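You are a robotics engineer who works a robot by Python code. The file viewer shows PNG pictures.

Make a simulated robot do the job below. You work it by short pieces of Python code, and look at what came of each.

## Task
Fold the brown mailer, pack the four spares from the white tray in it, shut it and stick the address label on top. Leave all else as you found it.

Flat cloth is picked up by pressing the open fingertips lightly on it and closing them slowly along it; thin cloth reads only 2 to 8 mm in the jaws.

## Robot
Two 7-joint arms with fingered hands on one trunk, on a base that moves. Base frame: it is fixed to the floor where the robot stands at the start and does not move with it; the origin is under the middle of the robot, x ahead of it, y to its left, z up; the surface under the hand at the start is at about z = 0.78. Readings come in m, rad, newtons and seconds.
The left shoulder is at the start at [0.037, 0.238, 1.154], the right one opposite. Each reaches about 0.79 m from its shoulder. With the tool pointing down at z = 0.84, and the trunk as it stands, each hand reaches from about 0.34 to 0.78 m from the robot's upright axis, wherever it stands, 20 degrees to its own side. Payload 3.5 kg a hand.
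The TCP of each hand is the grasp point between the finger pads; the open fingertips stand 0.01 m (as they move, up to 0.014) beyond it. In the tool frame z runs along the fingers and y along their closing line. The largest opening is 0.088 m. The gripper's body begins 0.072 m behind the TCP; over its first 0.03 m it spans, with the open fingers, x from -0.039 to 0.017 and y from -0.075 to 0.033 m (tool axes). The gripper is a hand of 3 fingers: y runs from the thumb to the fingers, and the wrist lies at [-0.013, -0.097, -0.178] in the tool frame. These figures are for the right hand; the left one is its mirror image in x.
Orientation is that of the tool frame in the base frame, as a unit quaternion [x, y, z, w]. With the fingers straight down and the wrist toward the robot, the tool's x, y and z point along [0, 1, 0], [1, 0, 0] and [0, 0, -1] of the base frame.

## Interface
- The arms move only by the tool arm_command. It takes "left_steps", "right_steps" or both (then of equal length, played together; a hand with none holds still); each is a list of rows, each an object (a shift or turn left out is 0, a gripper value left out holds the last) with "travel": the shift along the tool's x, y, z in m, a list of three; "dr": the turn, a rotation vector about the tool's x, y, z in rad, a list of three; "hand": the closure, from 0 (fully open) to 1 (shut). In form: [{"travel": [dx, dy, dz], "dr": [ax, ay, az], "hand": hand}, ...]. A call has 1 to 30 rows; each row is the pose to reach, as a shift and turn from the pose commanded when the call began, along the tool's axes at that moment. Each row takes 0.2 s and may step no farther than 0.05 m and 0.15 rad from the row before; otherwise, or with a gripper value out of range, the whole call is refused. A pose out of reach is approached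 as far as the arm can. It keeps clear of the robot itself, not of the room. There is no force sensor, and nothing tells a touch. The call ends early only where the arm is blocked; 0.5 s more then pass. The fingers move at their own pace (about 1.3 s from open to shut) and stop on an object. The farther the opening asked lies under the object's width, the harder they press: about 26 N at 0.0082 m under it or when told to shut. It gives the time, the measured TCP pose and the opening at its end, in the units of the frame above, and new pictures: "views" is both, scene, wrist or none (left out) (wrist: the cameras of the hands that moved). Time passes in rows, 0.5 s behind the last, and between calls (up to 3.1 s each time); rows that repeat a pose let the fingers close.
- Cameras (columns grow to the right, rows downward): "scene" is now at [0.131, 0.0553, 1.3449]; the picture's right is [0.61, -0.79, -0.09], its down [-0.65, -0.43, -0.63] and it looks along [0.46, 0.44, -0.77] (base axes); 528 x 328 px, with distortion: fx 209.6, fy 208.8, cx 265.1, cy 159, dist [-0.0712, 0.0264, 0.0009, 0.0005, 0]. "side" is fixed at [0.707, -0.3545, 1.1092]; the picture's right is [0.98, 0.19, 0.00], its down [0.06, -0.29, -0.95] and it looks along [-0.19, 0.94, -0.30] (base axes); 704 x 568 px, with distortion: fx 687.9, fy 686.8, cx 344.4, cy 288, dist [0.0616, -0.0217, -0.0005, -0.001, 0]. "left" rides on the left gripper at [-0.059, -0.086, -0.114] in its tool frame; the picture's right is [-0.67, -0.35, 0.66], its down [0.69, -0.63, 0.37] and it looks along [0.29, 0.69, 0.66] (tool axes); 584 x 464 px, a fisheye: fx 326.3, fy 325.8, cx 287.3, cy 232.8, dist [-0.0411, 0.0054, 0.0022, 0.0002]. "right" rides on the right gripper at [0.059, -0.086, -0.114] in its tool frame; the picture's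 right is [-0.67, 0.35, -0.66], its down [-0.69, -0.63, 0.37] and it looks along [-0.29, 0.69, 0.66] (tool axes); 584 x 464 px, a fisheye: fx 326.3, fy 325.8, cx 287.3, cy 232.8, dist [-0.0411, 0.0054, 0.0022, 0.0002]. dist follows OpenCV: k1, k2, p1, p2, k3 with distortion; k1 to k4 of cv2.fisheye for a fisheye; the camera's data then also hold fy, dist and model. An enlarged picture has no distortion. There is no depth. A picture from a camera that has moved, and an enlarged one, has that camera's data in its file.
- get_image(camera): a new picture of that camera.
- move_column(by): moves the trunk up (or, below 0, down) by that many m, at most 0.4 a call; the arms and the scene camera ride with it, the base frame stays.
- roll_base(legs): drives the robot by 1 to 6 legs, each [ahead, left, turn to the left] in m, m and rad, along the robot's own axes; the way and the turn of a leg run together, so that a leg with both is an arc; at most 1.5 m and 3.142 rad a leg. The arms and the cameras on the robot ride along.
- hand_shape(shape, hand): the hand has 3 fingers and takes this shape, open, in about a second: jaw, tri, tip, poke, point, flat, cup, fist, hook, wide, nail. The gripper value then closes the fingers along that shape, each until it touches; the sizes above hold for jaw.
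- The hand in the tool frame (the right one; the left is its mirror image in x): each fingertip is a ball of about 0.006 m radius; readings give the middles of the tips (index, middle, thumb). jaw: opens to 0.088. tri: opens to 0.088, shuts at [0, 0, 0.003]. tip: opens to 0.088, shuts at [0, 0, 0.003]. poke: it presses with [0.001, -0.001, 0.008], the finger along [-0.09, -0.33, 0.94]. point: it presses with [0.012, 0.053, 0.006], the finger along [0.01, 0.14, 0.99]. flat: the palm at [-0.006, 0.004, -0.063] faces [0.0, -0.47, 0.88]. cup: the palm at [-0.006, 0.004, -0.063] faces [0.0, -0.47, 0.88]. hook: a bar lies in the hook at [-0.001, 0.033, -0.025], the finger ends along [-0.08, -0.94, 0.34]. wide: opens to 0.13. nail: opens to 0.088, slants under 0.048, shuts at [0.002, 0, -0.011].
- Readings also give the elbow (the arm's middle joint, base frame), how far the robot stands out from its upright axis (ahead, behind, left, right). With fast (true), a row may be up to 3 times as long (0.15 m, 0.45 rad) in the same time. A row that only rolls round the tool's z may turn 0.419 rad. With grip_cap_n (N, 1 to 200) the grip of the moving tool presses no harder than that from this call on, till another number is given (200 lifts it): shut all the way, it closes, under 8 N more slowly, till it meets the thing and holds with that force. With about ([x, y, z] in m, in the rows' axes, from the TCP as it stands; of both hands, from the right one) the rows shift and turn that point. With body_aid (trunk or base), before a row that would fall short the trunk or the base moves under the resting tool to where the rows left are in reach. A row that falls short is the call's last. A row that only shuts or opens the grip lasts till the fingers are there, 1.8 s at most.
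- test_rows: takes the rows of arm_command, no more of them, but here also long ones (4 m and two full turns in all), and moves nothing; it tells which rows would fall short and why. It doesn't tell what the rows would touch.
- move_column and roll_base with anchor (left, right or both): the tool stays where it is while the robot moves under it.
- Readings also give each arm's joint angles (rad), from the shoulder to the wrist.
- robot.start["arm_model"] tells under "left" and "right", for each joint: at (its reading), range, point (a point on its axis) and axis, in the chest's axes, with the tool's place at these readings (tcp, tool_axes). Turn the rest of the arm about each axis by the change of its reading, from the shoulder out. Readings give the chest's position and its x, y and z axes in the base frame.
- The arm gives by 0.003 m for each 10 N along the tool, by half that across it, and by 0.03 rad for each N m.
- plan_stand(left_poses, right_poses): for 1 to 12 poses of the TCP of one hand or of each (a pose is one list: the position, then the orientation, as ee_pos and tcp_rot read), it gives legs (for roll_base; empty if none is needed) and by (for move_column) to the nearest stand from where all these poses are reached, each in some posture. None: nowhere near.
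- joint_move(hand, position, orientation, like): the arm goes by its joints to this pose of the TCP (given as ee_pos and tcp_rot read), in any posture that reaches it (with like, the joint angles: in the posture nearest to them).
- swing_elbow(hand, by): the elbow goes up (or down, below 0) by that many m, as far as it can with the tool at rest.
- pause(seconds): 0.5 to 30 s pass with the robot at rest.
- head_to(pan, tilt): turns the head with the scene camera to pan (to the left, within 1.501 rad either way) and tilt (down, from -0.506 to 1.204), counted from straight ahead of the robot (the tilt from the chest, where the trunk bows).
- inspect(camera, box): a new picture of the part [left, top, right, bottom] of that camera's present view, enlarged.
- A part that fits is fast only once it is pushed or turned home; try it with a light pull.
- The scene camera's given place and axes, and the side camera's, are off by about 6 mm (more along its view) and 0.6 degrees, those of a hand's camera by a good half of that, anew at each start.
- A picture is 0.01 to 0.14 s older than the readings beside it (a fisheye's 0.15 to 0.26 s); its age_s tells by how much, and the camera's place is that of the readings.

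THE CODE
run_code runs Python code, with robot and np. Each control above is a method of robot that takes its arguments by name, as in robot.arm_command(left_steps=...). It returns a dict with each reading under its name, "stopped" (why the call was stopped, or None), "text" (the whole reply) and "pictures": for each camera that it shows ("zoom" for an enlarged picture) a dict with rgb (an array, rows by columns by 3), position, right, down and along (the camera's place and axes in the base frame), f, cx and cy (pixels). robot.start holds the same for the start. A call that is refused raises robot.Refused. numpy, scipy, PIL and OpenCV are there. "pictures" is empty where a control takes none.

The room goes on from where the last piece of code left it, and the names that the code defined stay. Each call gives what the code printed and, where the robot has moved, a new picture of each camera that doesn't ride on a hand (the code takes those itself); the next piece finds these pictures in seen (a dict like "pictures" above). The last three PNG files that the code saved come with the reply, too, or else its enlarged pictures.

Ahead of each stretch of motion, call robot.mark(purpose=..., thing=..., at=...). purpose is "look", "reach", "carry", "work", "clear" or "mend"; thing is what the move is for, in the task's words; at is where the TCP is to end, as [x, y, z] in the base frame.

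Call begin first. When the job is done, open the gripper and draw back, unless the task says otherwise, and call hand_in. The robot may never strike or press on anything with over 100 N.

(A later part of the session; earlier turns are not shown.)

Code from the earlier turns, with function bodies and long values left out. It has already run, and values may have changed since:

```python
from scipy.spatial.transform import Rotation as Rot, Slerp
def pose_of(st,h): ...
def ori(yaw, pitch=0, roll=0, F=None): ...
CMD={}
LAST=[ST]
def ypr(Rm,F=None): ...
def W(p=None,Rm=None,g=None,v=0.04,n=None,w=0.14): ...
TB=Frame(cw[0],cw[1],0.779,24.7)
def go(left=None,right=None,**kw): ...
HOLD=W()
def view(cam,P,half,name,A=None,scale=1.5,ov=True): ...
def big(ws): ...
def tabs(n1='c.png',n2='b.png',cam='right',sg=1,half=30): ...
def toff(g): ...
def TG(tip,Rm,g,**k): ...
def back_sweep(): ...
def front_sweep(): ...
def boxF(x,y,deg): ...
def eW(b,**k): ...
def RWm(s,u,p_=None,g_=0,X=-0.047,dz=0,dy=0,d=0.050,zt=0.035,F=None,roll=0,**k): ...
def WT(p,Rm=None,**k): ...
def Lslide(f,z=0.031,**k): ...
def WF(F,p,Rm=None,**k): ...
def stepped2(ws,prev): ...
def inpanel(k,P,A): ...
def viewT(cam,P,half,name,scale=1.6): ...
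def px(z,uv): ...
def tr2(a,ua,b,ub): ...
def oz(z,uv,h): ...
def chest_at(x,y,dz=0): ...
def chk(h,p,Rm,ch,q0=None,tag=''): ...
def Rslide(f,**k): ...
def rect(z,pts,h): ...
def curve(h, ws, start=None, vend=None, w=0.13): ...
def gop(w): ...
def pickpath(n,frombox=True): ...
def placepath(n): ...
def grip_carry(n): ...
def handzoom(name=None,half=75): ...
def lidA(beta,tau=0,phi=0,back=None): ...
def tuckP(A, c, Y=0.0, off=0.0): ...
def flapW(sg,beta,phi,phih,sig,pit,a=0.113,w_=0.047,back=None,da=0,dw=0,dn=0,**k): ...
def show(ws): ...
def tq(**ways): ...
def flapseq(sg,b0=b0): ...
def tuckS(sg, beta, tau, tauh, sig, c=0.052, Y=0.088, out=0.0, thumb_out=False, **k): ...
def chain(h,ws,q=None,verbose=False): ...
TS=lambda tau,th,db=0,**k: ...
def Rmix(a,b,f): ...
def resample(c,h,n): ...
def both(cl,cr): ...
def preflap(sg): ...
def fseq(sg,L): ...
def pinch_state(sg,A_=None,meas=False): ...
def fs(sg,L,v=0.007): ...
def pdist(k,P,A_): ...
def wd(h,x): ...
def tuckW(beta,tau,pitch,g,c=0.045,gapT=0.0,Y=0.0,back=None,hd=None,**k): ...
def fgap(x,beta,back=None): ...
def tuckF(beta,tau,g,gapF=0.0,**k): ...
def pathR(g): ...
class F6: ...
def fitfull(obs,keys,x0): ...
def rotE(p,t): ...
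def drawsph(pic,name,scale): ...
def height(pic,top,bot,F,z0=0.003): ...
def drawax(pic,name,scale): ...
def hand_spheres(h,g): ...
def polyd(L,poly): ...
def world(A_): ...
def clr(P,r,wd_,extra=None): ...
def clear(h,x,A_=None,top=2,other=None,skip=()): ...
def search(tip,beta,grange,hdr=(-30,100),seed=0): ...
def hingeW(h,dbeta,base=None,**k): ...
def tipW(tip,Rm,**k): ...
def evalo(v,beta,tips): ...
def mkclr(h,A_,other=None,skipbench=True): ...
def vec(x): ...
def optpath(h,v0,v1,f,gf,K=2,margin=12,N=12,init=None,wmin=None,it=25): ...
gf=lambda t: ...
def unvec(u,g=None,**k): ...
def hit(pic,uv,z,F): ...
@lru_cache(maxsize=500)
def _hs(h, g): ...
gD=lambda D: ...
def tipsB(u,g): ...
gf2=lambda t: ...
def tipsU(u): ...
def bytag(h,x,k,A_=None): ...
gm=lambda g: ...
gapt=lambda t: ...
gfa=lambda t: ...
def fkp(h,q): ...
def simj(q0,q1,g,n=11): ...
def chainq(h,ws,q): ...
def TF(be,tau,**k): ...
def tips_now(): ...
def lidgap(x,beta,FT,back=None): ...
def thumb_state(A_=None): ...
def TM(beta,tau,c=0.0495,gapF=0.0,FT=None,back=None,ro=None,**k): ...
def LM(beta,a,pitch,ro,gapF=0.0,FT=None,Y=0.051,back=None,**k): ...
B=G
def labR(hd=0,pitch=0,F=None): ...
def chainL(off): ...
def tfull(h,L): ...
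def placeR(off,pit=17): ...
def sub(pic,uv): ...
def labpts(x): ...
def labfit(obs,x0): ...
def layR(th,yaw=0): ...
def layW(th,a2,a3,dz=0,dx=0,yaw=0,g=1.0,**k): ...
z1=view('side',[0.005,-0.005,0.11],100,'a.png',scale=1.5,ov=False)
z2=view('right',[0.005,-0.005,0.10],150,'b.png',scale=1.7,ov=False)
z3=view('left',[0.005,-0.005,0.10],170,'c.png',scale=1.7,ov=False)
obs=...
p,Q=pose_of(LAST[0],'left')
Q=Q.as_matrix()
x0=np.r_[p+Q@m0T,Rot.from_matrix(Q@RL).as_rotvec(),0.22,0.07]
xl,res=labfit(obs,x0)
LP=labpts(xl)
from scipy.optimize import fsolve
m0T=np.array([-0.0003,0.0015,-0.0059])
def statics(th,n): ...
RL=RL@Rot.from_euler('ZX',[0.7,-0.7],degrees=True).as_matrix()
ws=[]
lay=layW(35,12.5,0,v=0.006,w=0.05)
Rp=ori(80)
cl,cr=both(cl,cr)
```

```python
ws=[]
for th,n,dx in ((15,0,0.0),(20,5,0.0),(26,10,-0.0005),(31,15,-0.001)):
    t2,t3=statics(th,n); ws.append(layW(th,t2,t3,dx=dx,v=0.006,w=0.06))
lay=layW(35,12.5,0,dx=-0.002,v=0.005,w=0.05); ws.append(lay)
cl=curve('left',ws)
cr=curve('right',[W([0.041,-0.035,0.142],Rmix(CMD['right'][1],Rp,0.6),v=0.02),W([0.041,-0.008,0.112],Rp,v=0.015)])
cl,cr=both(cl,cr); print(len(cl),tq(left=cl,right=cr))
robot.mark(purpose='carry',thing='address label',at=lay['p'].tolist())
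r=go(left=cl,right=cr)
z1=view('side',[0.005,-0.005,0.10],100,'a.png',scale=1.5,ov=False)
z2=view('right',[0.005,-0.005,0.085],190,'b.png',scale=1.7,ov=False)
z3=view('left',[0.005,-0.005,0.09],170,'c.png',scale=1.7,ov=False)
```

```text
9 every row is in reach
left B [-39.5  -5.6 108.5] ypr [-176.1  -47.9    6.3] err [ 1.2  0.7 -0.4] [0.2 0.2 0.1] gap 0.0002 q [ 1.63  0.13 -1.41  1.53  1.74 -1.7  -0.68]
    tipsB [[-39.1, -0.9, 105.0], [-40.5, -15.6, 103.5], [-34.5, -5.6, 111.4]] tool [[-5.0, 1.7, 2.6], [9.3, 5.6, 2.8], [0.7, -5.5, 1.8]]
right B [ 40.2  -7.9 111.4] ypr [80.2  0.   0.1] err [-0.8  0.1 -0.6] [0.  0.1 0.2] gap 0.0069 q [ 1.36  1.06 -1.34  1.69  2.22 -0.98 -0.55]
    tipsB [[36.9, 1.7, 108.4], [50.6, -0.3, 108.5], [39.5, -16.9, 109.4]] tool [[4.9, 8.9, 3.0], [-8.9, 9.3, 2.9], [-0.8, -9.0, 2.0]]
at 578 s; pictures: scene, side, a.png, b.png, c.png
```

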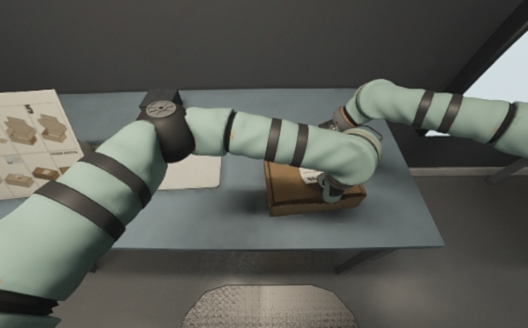

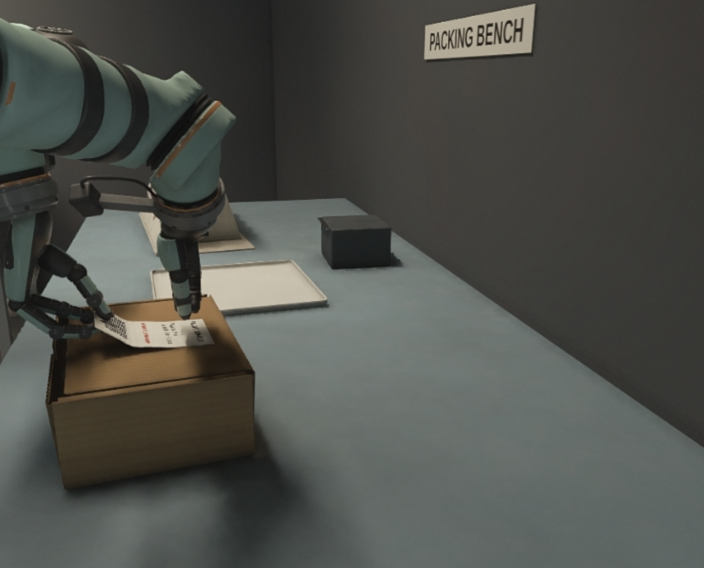

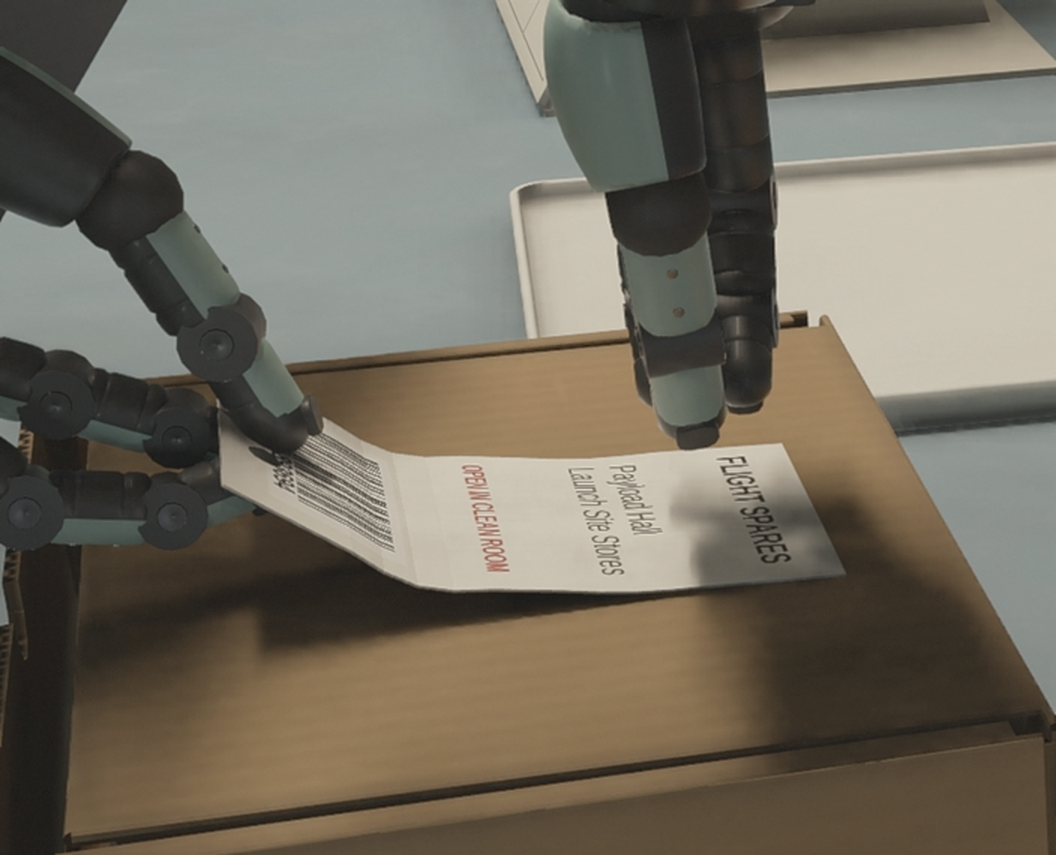

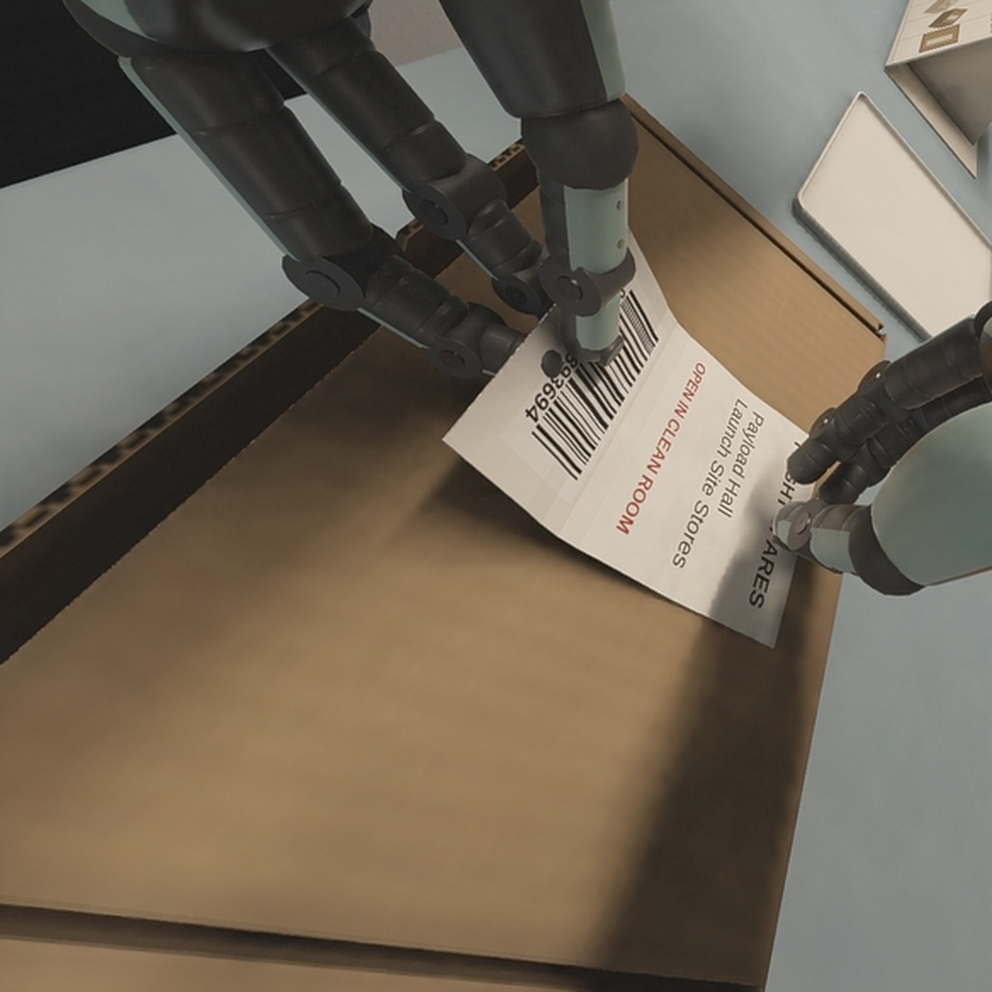

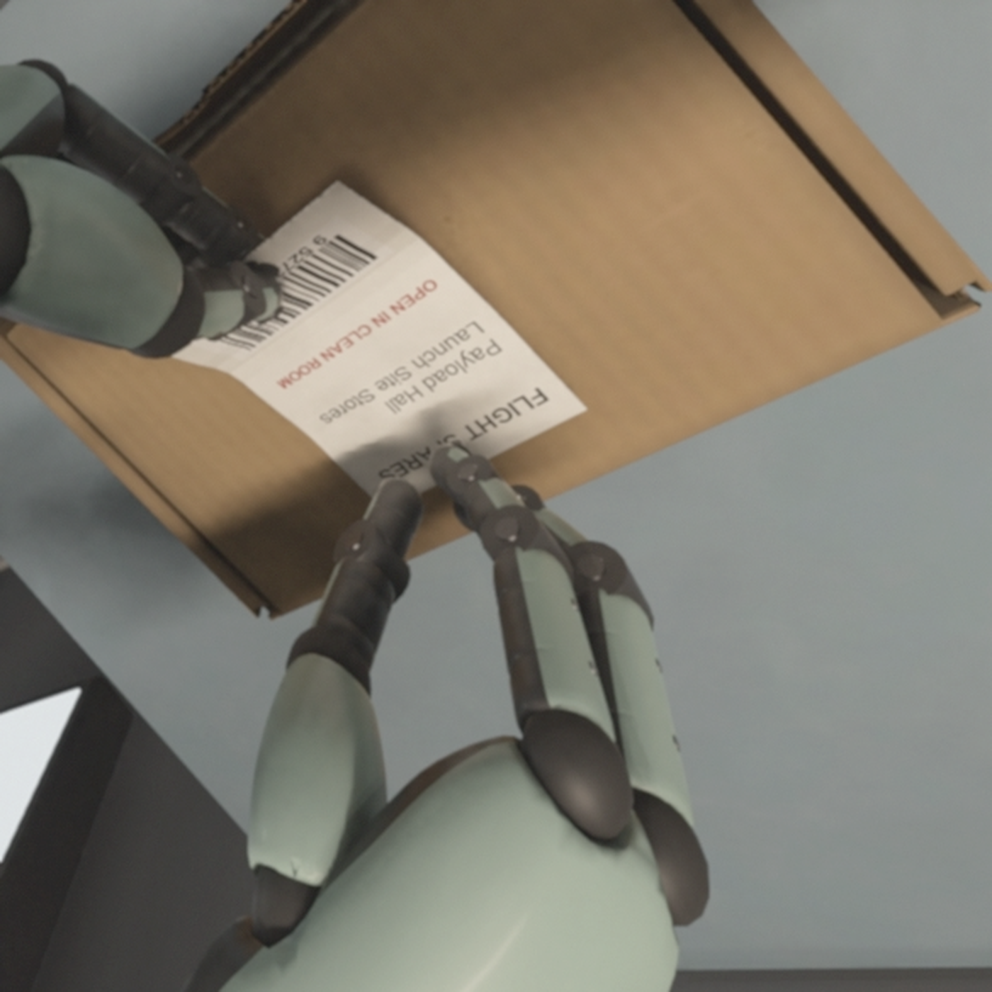

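```python
print(np.round(hit(z1,(845,575),0.0817,B)*1000,1),np.round(hit(z1,(781,444),0.0817,B)*1000,1),np.round(hit(z2,(774,647),0.0817,B)*1000,1),np.round(hit(z3,(587,408),0.0817,B)*1000,1))
pin=W([0.041,-0.007,0.089],Rp,v=0.002)
cr=curve('right',[W([0.041,-0.007,0.096],Rp,v=0.008),pin])
robot.mark(purpose='work',thing='address label (press it on the lid)',at=pin['p'].tolist())
r=go(left=[HOLD]*len(cr),right=cr)
z1=view('side',[0.005,-0.005,0.10],100,'a.png',scale=1.5,ov=False)
z2=view('right',[0.005,-0.005,0.085],190,'b.png',scale=1.7,ov=False)
z3=view('left',[0.005,-0.005,0.09],170,'c.png',scale=1.7,ov=False)
```

```text
[ 61.4 -44.   81.7] [61.1 32.1 81.7] [ 61.5 -41.1  81.7] [58.4 34.8 81.7]
left B [-39.7  -5.6 108.6] ypr [-176.2  -48.     6.3] err [ 1.1  0.6 -0.3] [ 0.2 -0.   0.1] gap 0.0002 q [ 1.63  0.12 -1.41  1.53  1.74 -1.7  -0.68]
    tipsB [[-39.2, -0.9, 105.1], [-40.7, -15.6, 103.6], [-34.6, -5.7, 111.5]] tool [[-5.0, 1.7, 2.6], [9.3, 5.6, 2.8], [0.7, -5.5, 1.8]]
right B [40.3 -8.3 92.5] ypr [80.1  0.   0.1] err [-0.7 -1.3  3.5] [0.  0.1 0.1] gap 0.0063 q [ 1.32  1.03 -1.35  1.66  2.19 -0.96 -0.57]
    tipsB [[37.0, 1.4, 89.5], [50.6, -0.6, 89.6], [38.5, -17.1, 89.2]] tool [[4.9, 8.9, 3.0], [-8.9, 9.3, 2.9], [0.2, -9.0, 3.3]]
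at 580 s; pictures: scene, side, a.png, b.png, c.png
```

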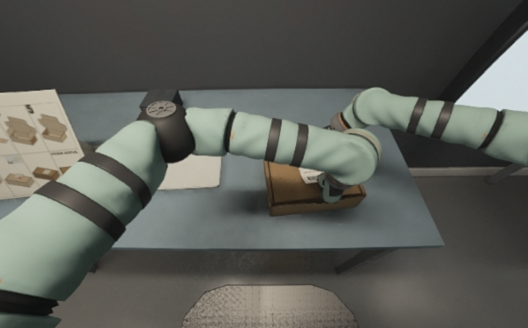

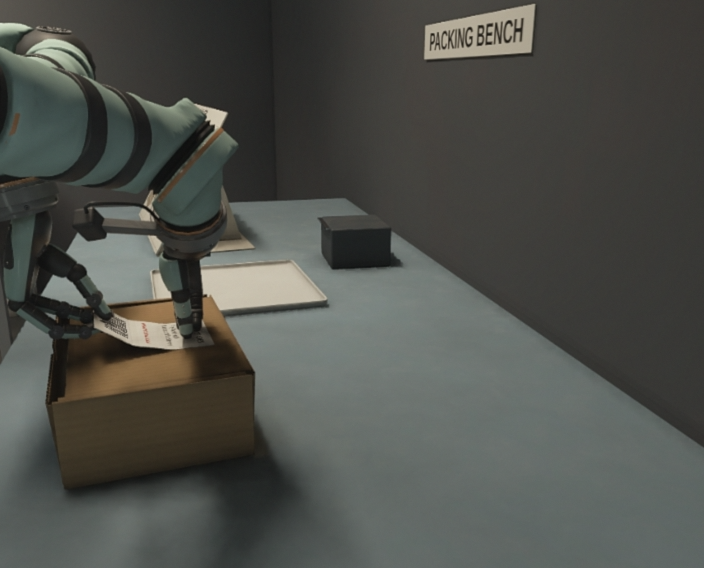

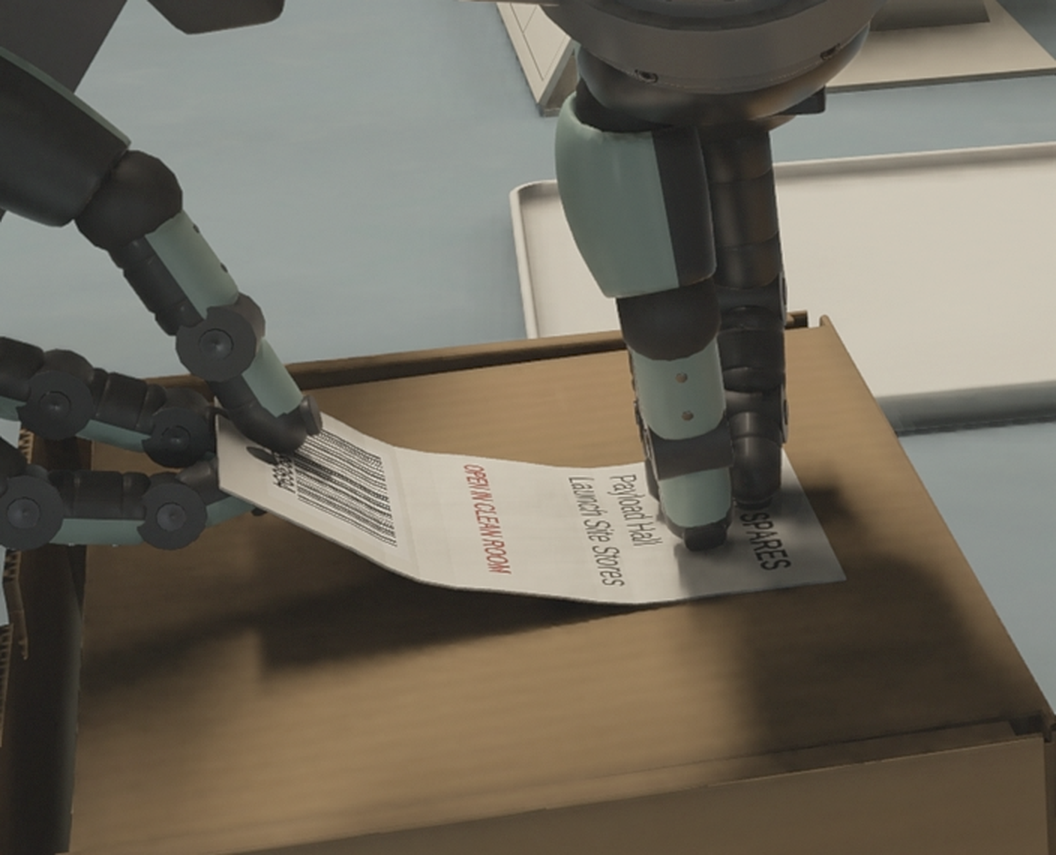

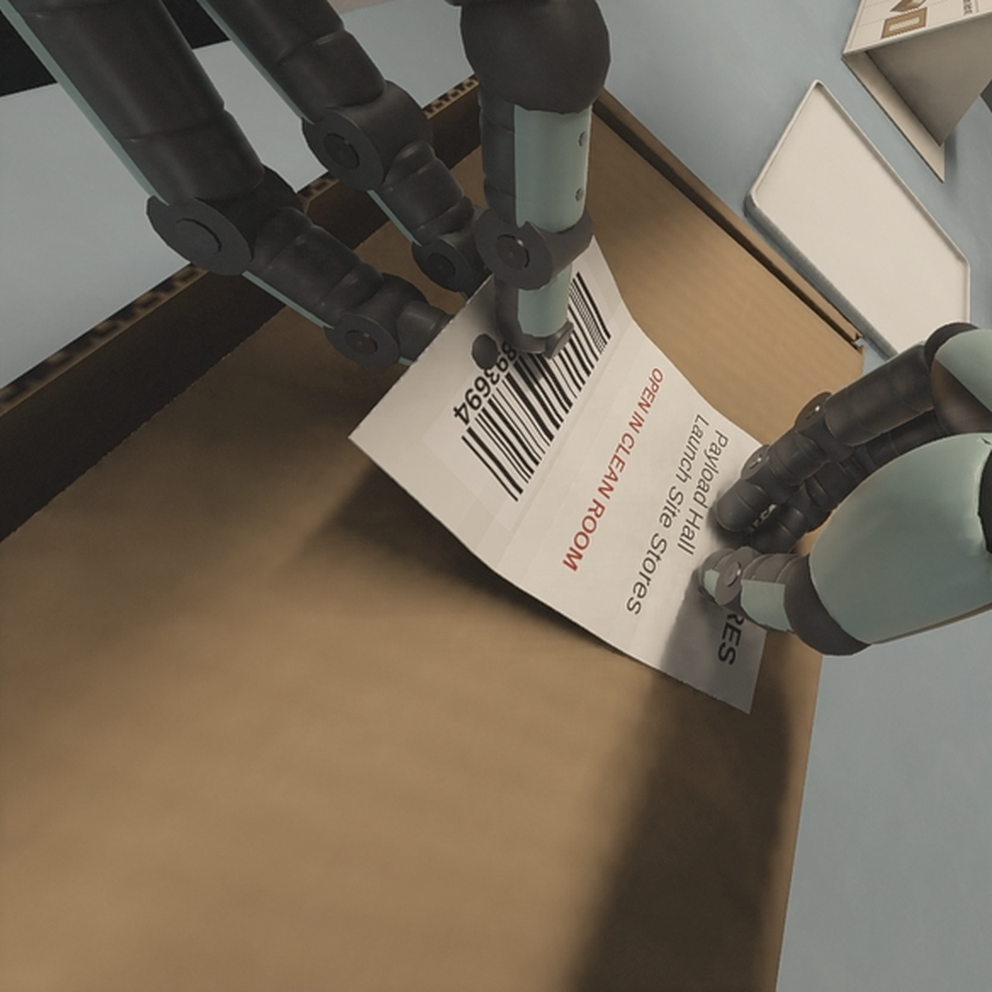

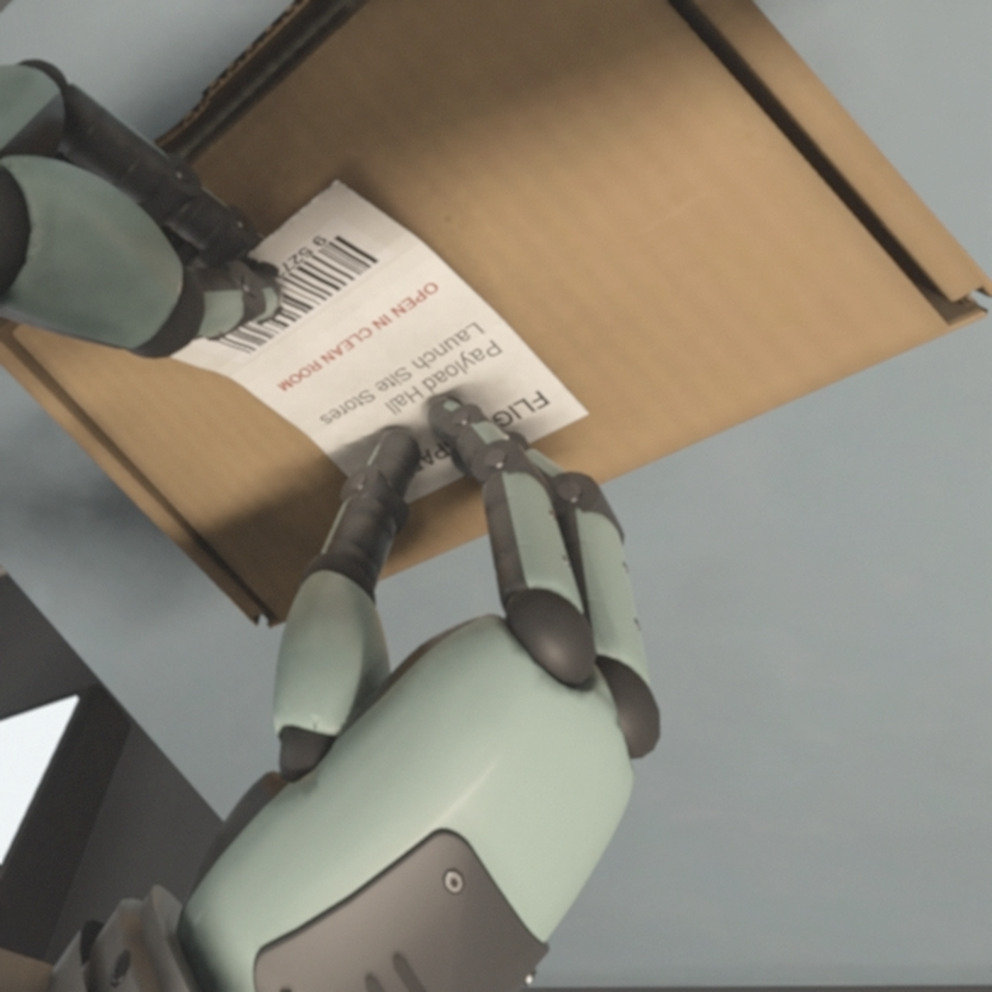

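```python
pl0=B.b(CMD['left'][0]); Rl=CMD['left'][1]
u=np.array([-np.cos(np.radians(30)),0,np.sin(np.radians(30))])
Rend=ori(-15,25,0,F=TB)
ws=[W(pl0+0.012*u,Rl,0.86,v=0.006),W(pl0+0.032*u+[0,0.004,0],Rl,0.86,v=0.010),W([-0.075,0.045,0.15],Rmix(Rl,Rend,0.0),0.86,v=0.022)]
print(ypr(Rl),ypr(Rend),np.degrees(Rot.from_matrix(Rend@Rl.T).magnitude()))
for cand in ([0.20,0.68,0.17],[0.18,0.62,0.17]):
  for Re in (Rl,labR(-10,45),labR(-15,35)):
    w2=ws+[WT(cand,Re,g=0.7,v=0.04)]
    cl=curve('left',w2,start=dict(p=CMD['left'][0],R=Rl,g=0.86))
    oth=dict(p=CMD['right'][0],R=CMD['right'][1],g=gm(0.95))
    print(cand,len(cl),tq(left=cl),min(clear('left',x,top=1,other=oth)[0] for x in cl),chainq('left',w2,np.array(LAST[0]['left_joint angles']))[0])
```

```text
[-176.3  -48.     6.5] [-21.  25.   0.] 156.40914049799744
[0.2, 0.68, 0.17] 17 every row is in reach (12, 'lid', 'finger') [(0, 0.53, 2), (0, 0.54, 2), (0, 0.64, 4), (0, 0.37, 4)]
[0.2, 0.68, 0.17] 17 every row is in reach (12, 'lid', 'finger') [(0, 0.53, 2), (0, 0.54, 2), (0, 0.64, 4), (0, 0.41, 4)]
[0.2, 0.68, 0.17] 17 every row is in reach (12, 'lid', 'finger') [(0, 0.53, 2), (0, 0.54, 2), (0, 0.64, 4), (0, 0.28, 4)]
[0.18, 0.62, 0.17] 15 every row is in reach (12, 'lid', 'finger') [(0, 0.53, 2), (0, 0.54, 2), (0, 0.64, 4), (0, 0.32, 4)]
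[0.18, 0.62, 0.17] 15 every row is in reach (12, 'lid', 'finger') [(0, 0.53, 2), (0, 0.54, 2), (0, 0.64, 4), (0, 0.36, 4)]
[0.18, 0.62, 0.17] 15 every row is in reach (12, 'lid', 'finger') [(0, 0.53, 2), (0, 0.54, 2), (0, 0.64, 4), (0, 0.23, 4)]
at 580 s; pictures: scene, side
```

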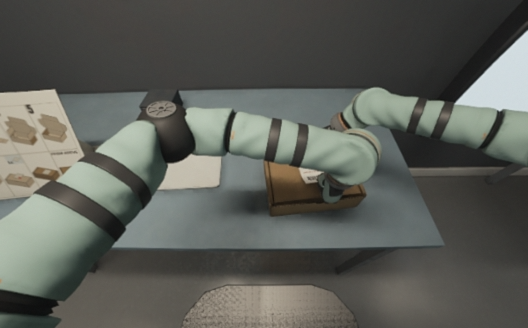

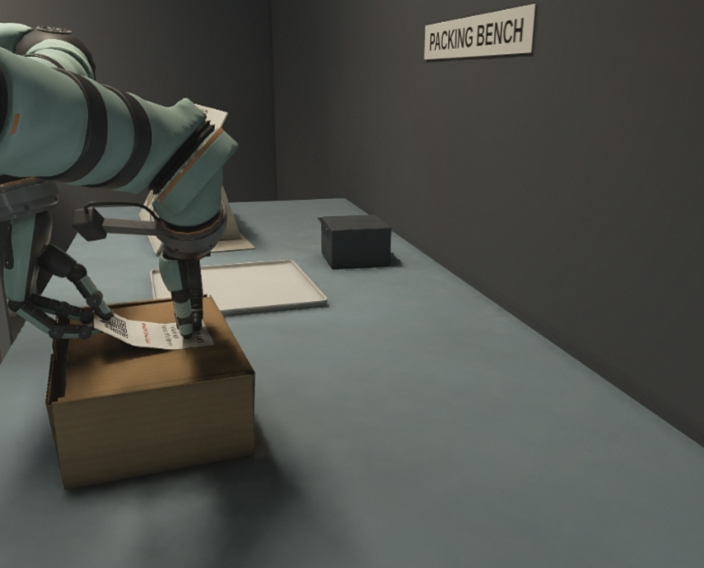

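```python
robot.mark(purpose='clear',thing='address label',at=TB.w([0.20,0.68,0.17]).tolist())
r=go(left=[dict(p=None,R=None,g=0.86,v=0.04,n=1,w=0.14)],right=[HOLD])
z1=view('side',[0.005,-0.005,0.10],100,'a.png',scale=1.5,ov=False)
z2=view('right',[-0.02,-0.005,0.09],150,'b.png',scale=1.7,ov=False)
```

```text
left B [-40.   -5.6 109.2] ypr [-176.2  -48.     6.3] err [0.7 0.6 0.3] [ 0.2 -0.   0.1] gap 0.0134 q [ 1.63  0.12 -1.41  1.53  1.74 -1.7  -0.68]
    tipsB [[-47.3, -2.8, 96.8], [-45.7, -16.9, 97.0], [-30.3, -4.1, 115.8]] tool [[-4.7, 13.6, 2.7], [9.4, 14.2, 4.1], [-0.2, -11.5, 2.8]]
right B [40.3 -8.  91.6] ypr [80.1  0.   0.1] err [-0.7 -1.   2.6] [0.  0.1 0.1] gap 0.0062 q [ 1.32  1.03 -1.35  1.66  2.19 -0.95 -0.57]
    tipsB [[37.0, 1.6, 88.6], [50.6, -0.4, 88.7], [37.6, -18.5, 87.9]] tool [[4.9, 8.9, 3.0], [-8.9, 9.3, 2.9], [0.8, -10.8, 3.7]]
at 581 s; pictures: scene, side, a.png, b.png
```

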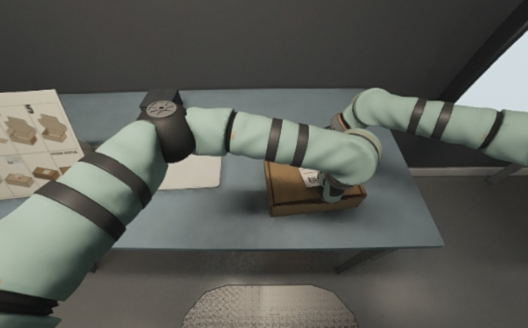

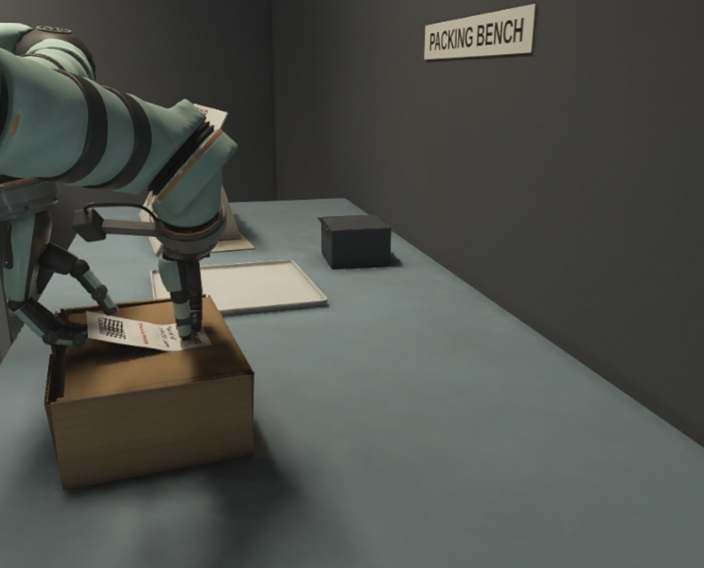

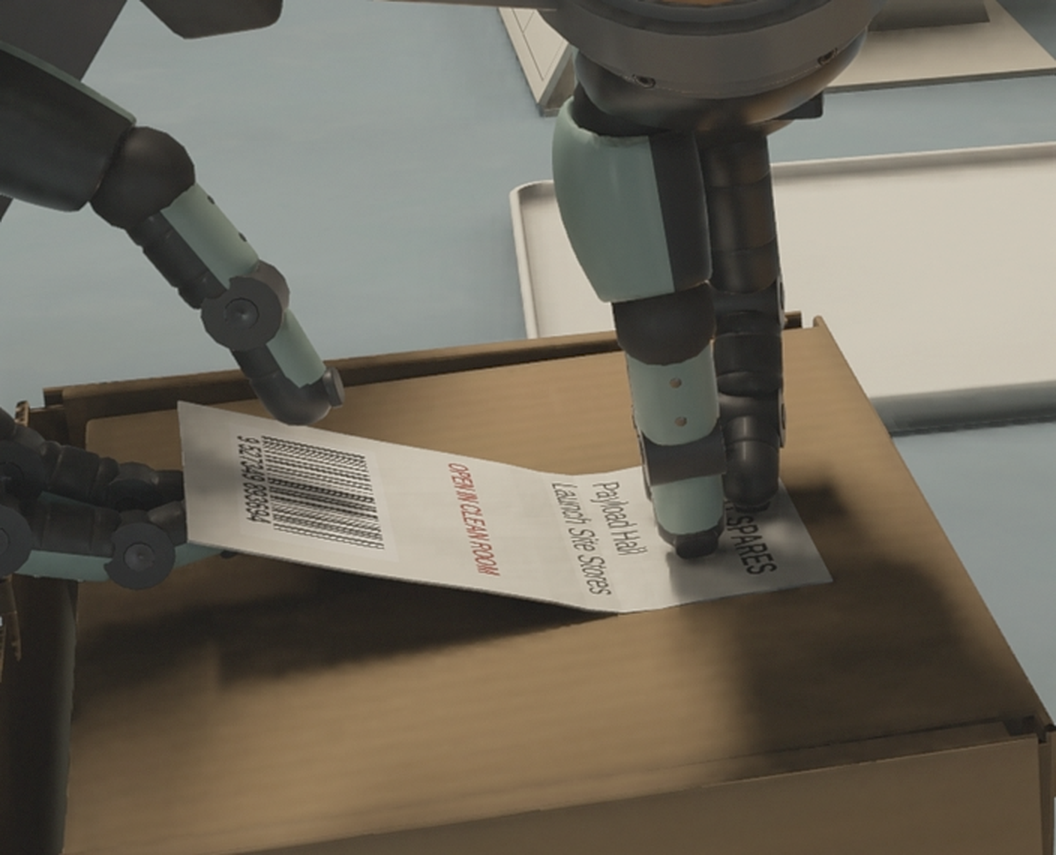

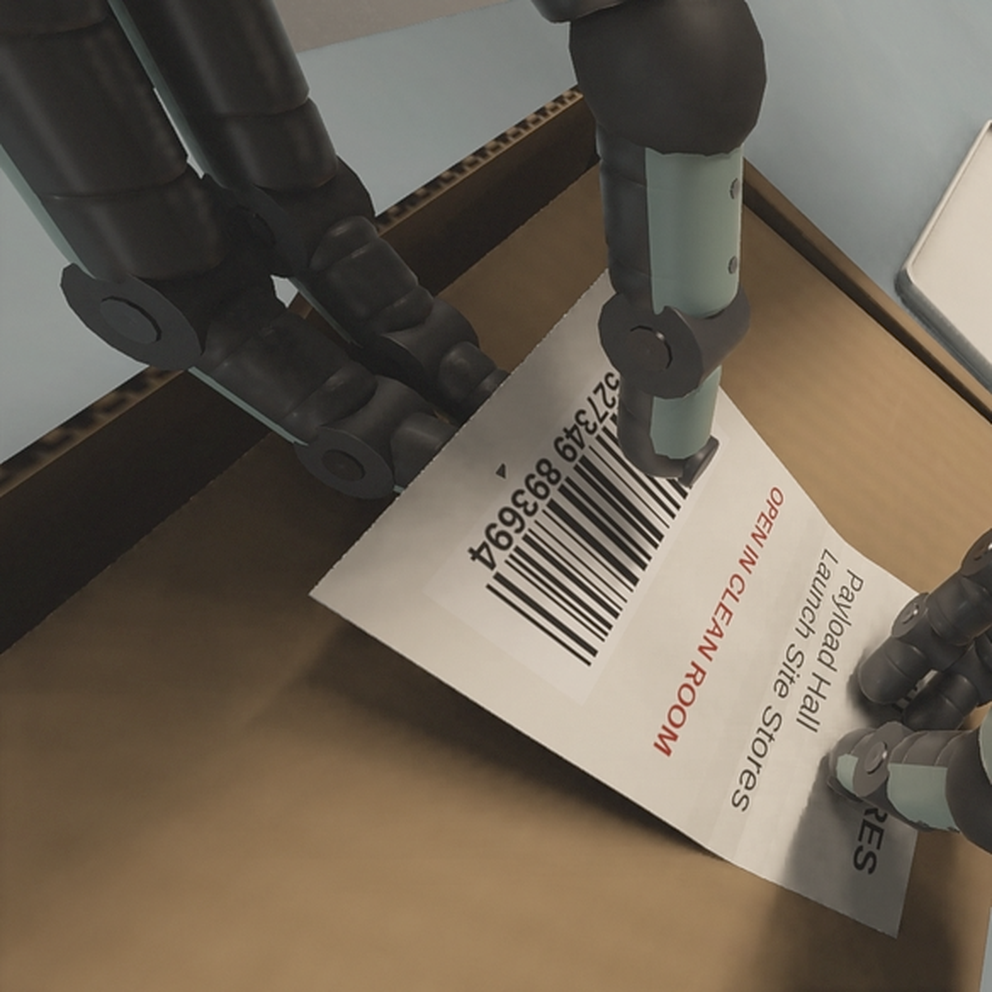

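```python
z1=view('side',[-0.045,-0.01,0.10],45,'a.png',scale=1.5,ov=False)
z2=view('right',[-0.042,-0.01,0.10],65,'b.png',scale=1.7,ov=False)
z3=view('left',[-0.042,-0.01,0.10],75,'c.png',scale=1.7,ov=False)
```

```text
at 581 s; pictures: a.png, b.png, c.png
```

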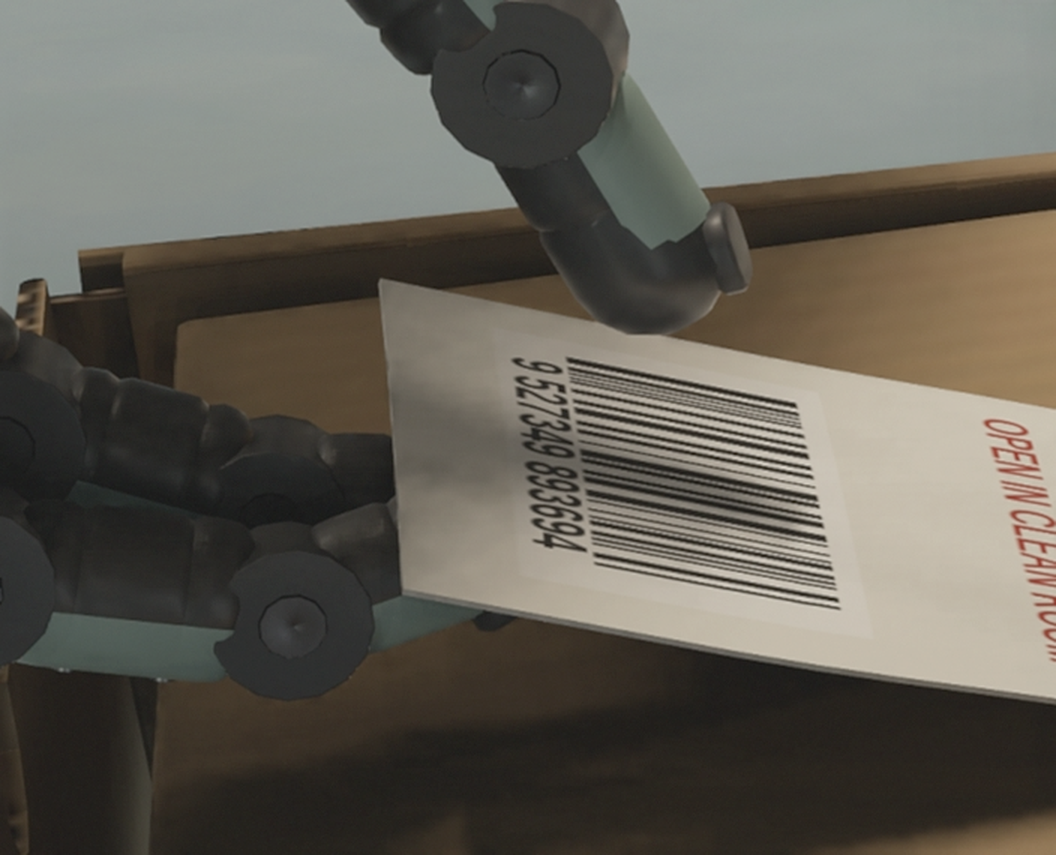

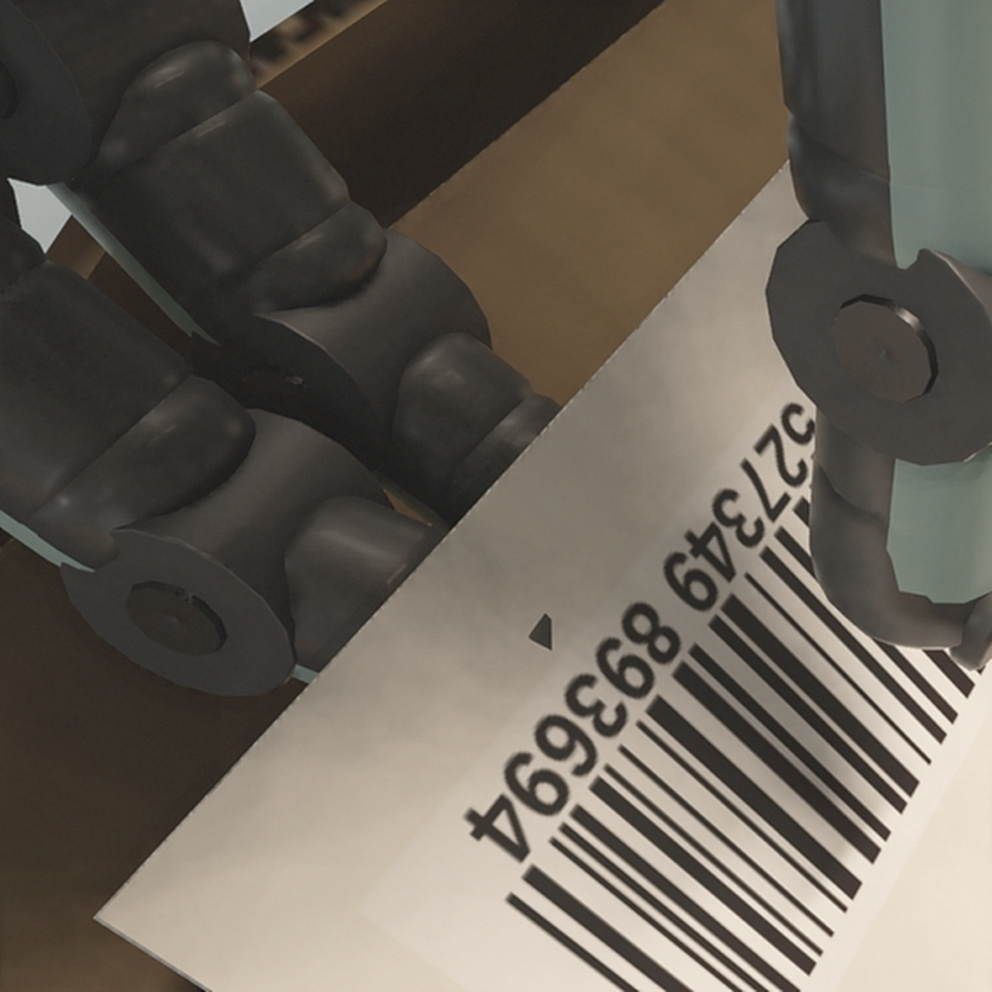

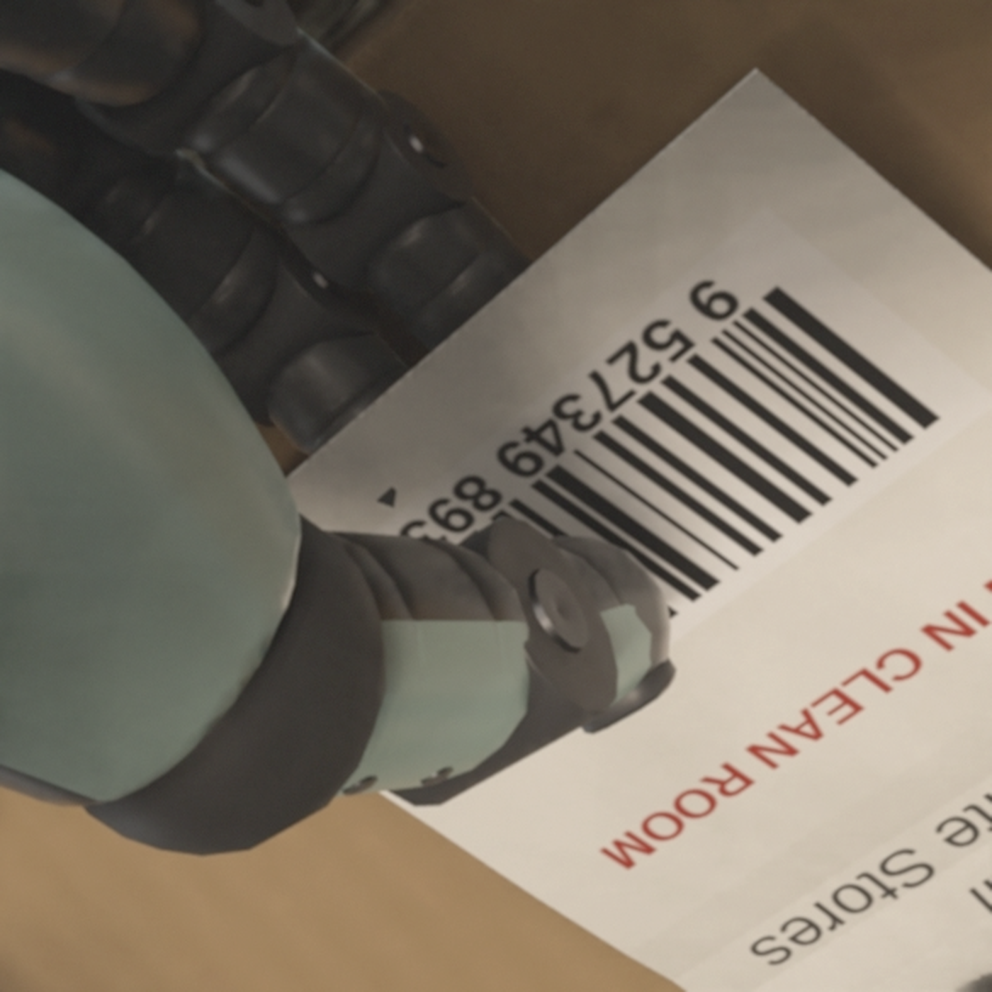

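```python
u=np.array([-np.cos(np.radians(16)),0,np.sin(np.radians(16))])
pl0=B.b(CMD['left'][0])
cl=curve('left',[W(pl0+0.008*u,Rl,0.86,v=0.002)])
cr=[W([0.041,-0.007,0.0885],Rp,v=0.04,n=1)]+[HOLD]*(len(cl)-1)
robot.mark(purpose='clear',thing='address label',at=cl[-1]['p'].tolist())
r=go(left=cl,right=cr)
z1=view('side',[0.005,-0.005,0.10],100,'a.png',scale=1.5,ov=False)
z2=view('right',[-0.02,-0.005,0.09],150,'b.png',scale=1.7,ov=False)
```

```text
left B [-46.8  -6.2 111.1] ypr [-176.2  -48.     6.3] err [1.7 0.1 0. ] [ 0.2 -0.   0.1] gap 0.013 q [ 1.64  0.12 -1.41  1.55  1.74 -1.7  -0.65]
    tipsB [[-54.0, -3.3, 98.7], [-52.3, -16.5, 101.7], [-35.4, -5.1, 118.6]] tool [[-4.7, 13.6, 2.7], [8.8, 11.9, 2.4], [0.5, -13.2, 3.5]]
right B [40.  -8.  91.4] ypr [80.1  0.   0.1] err [-1.  -1.   2.9] [0.  0.1 0.1] gap 0.0069 q [ 1.32  1.03 -1.35  1.66  2.19 -0.95 -0.57]
    tipsB [[36.7, 1.6, 88.4], [50.3, -0.3, 88.5], [38.5, -18.4, 89.3]] tool [[4.9, 8.9, 3.0], [-8.9, 9.3, 2.9], [-0.4, -10.5, 2.1]]
at 583 s; pictures: scene, side, a.png, b.png
```

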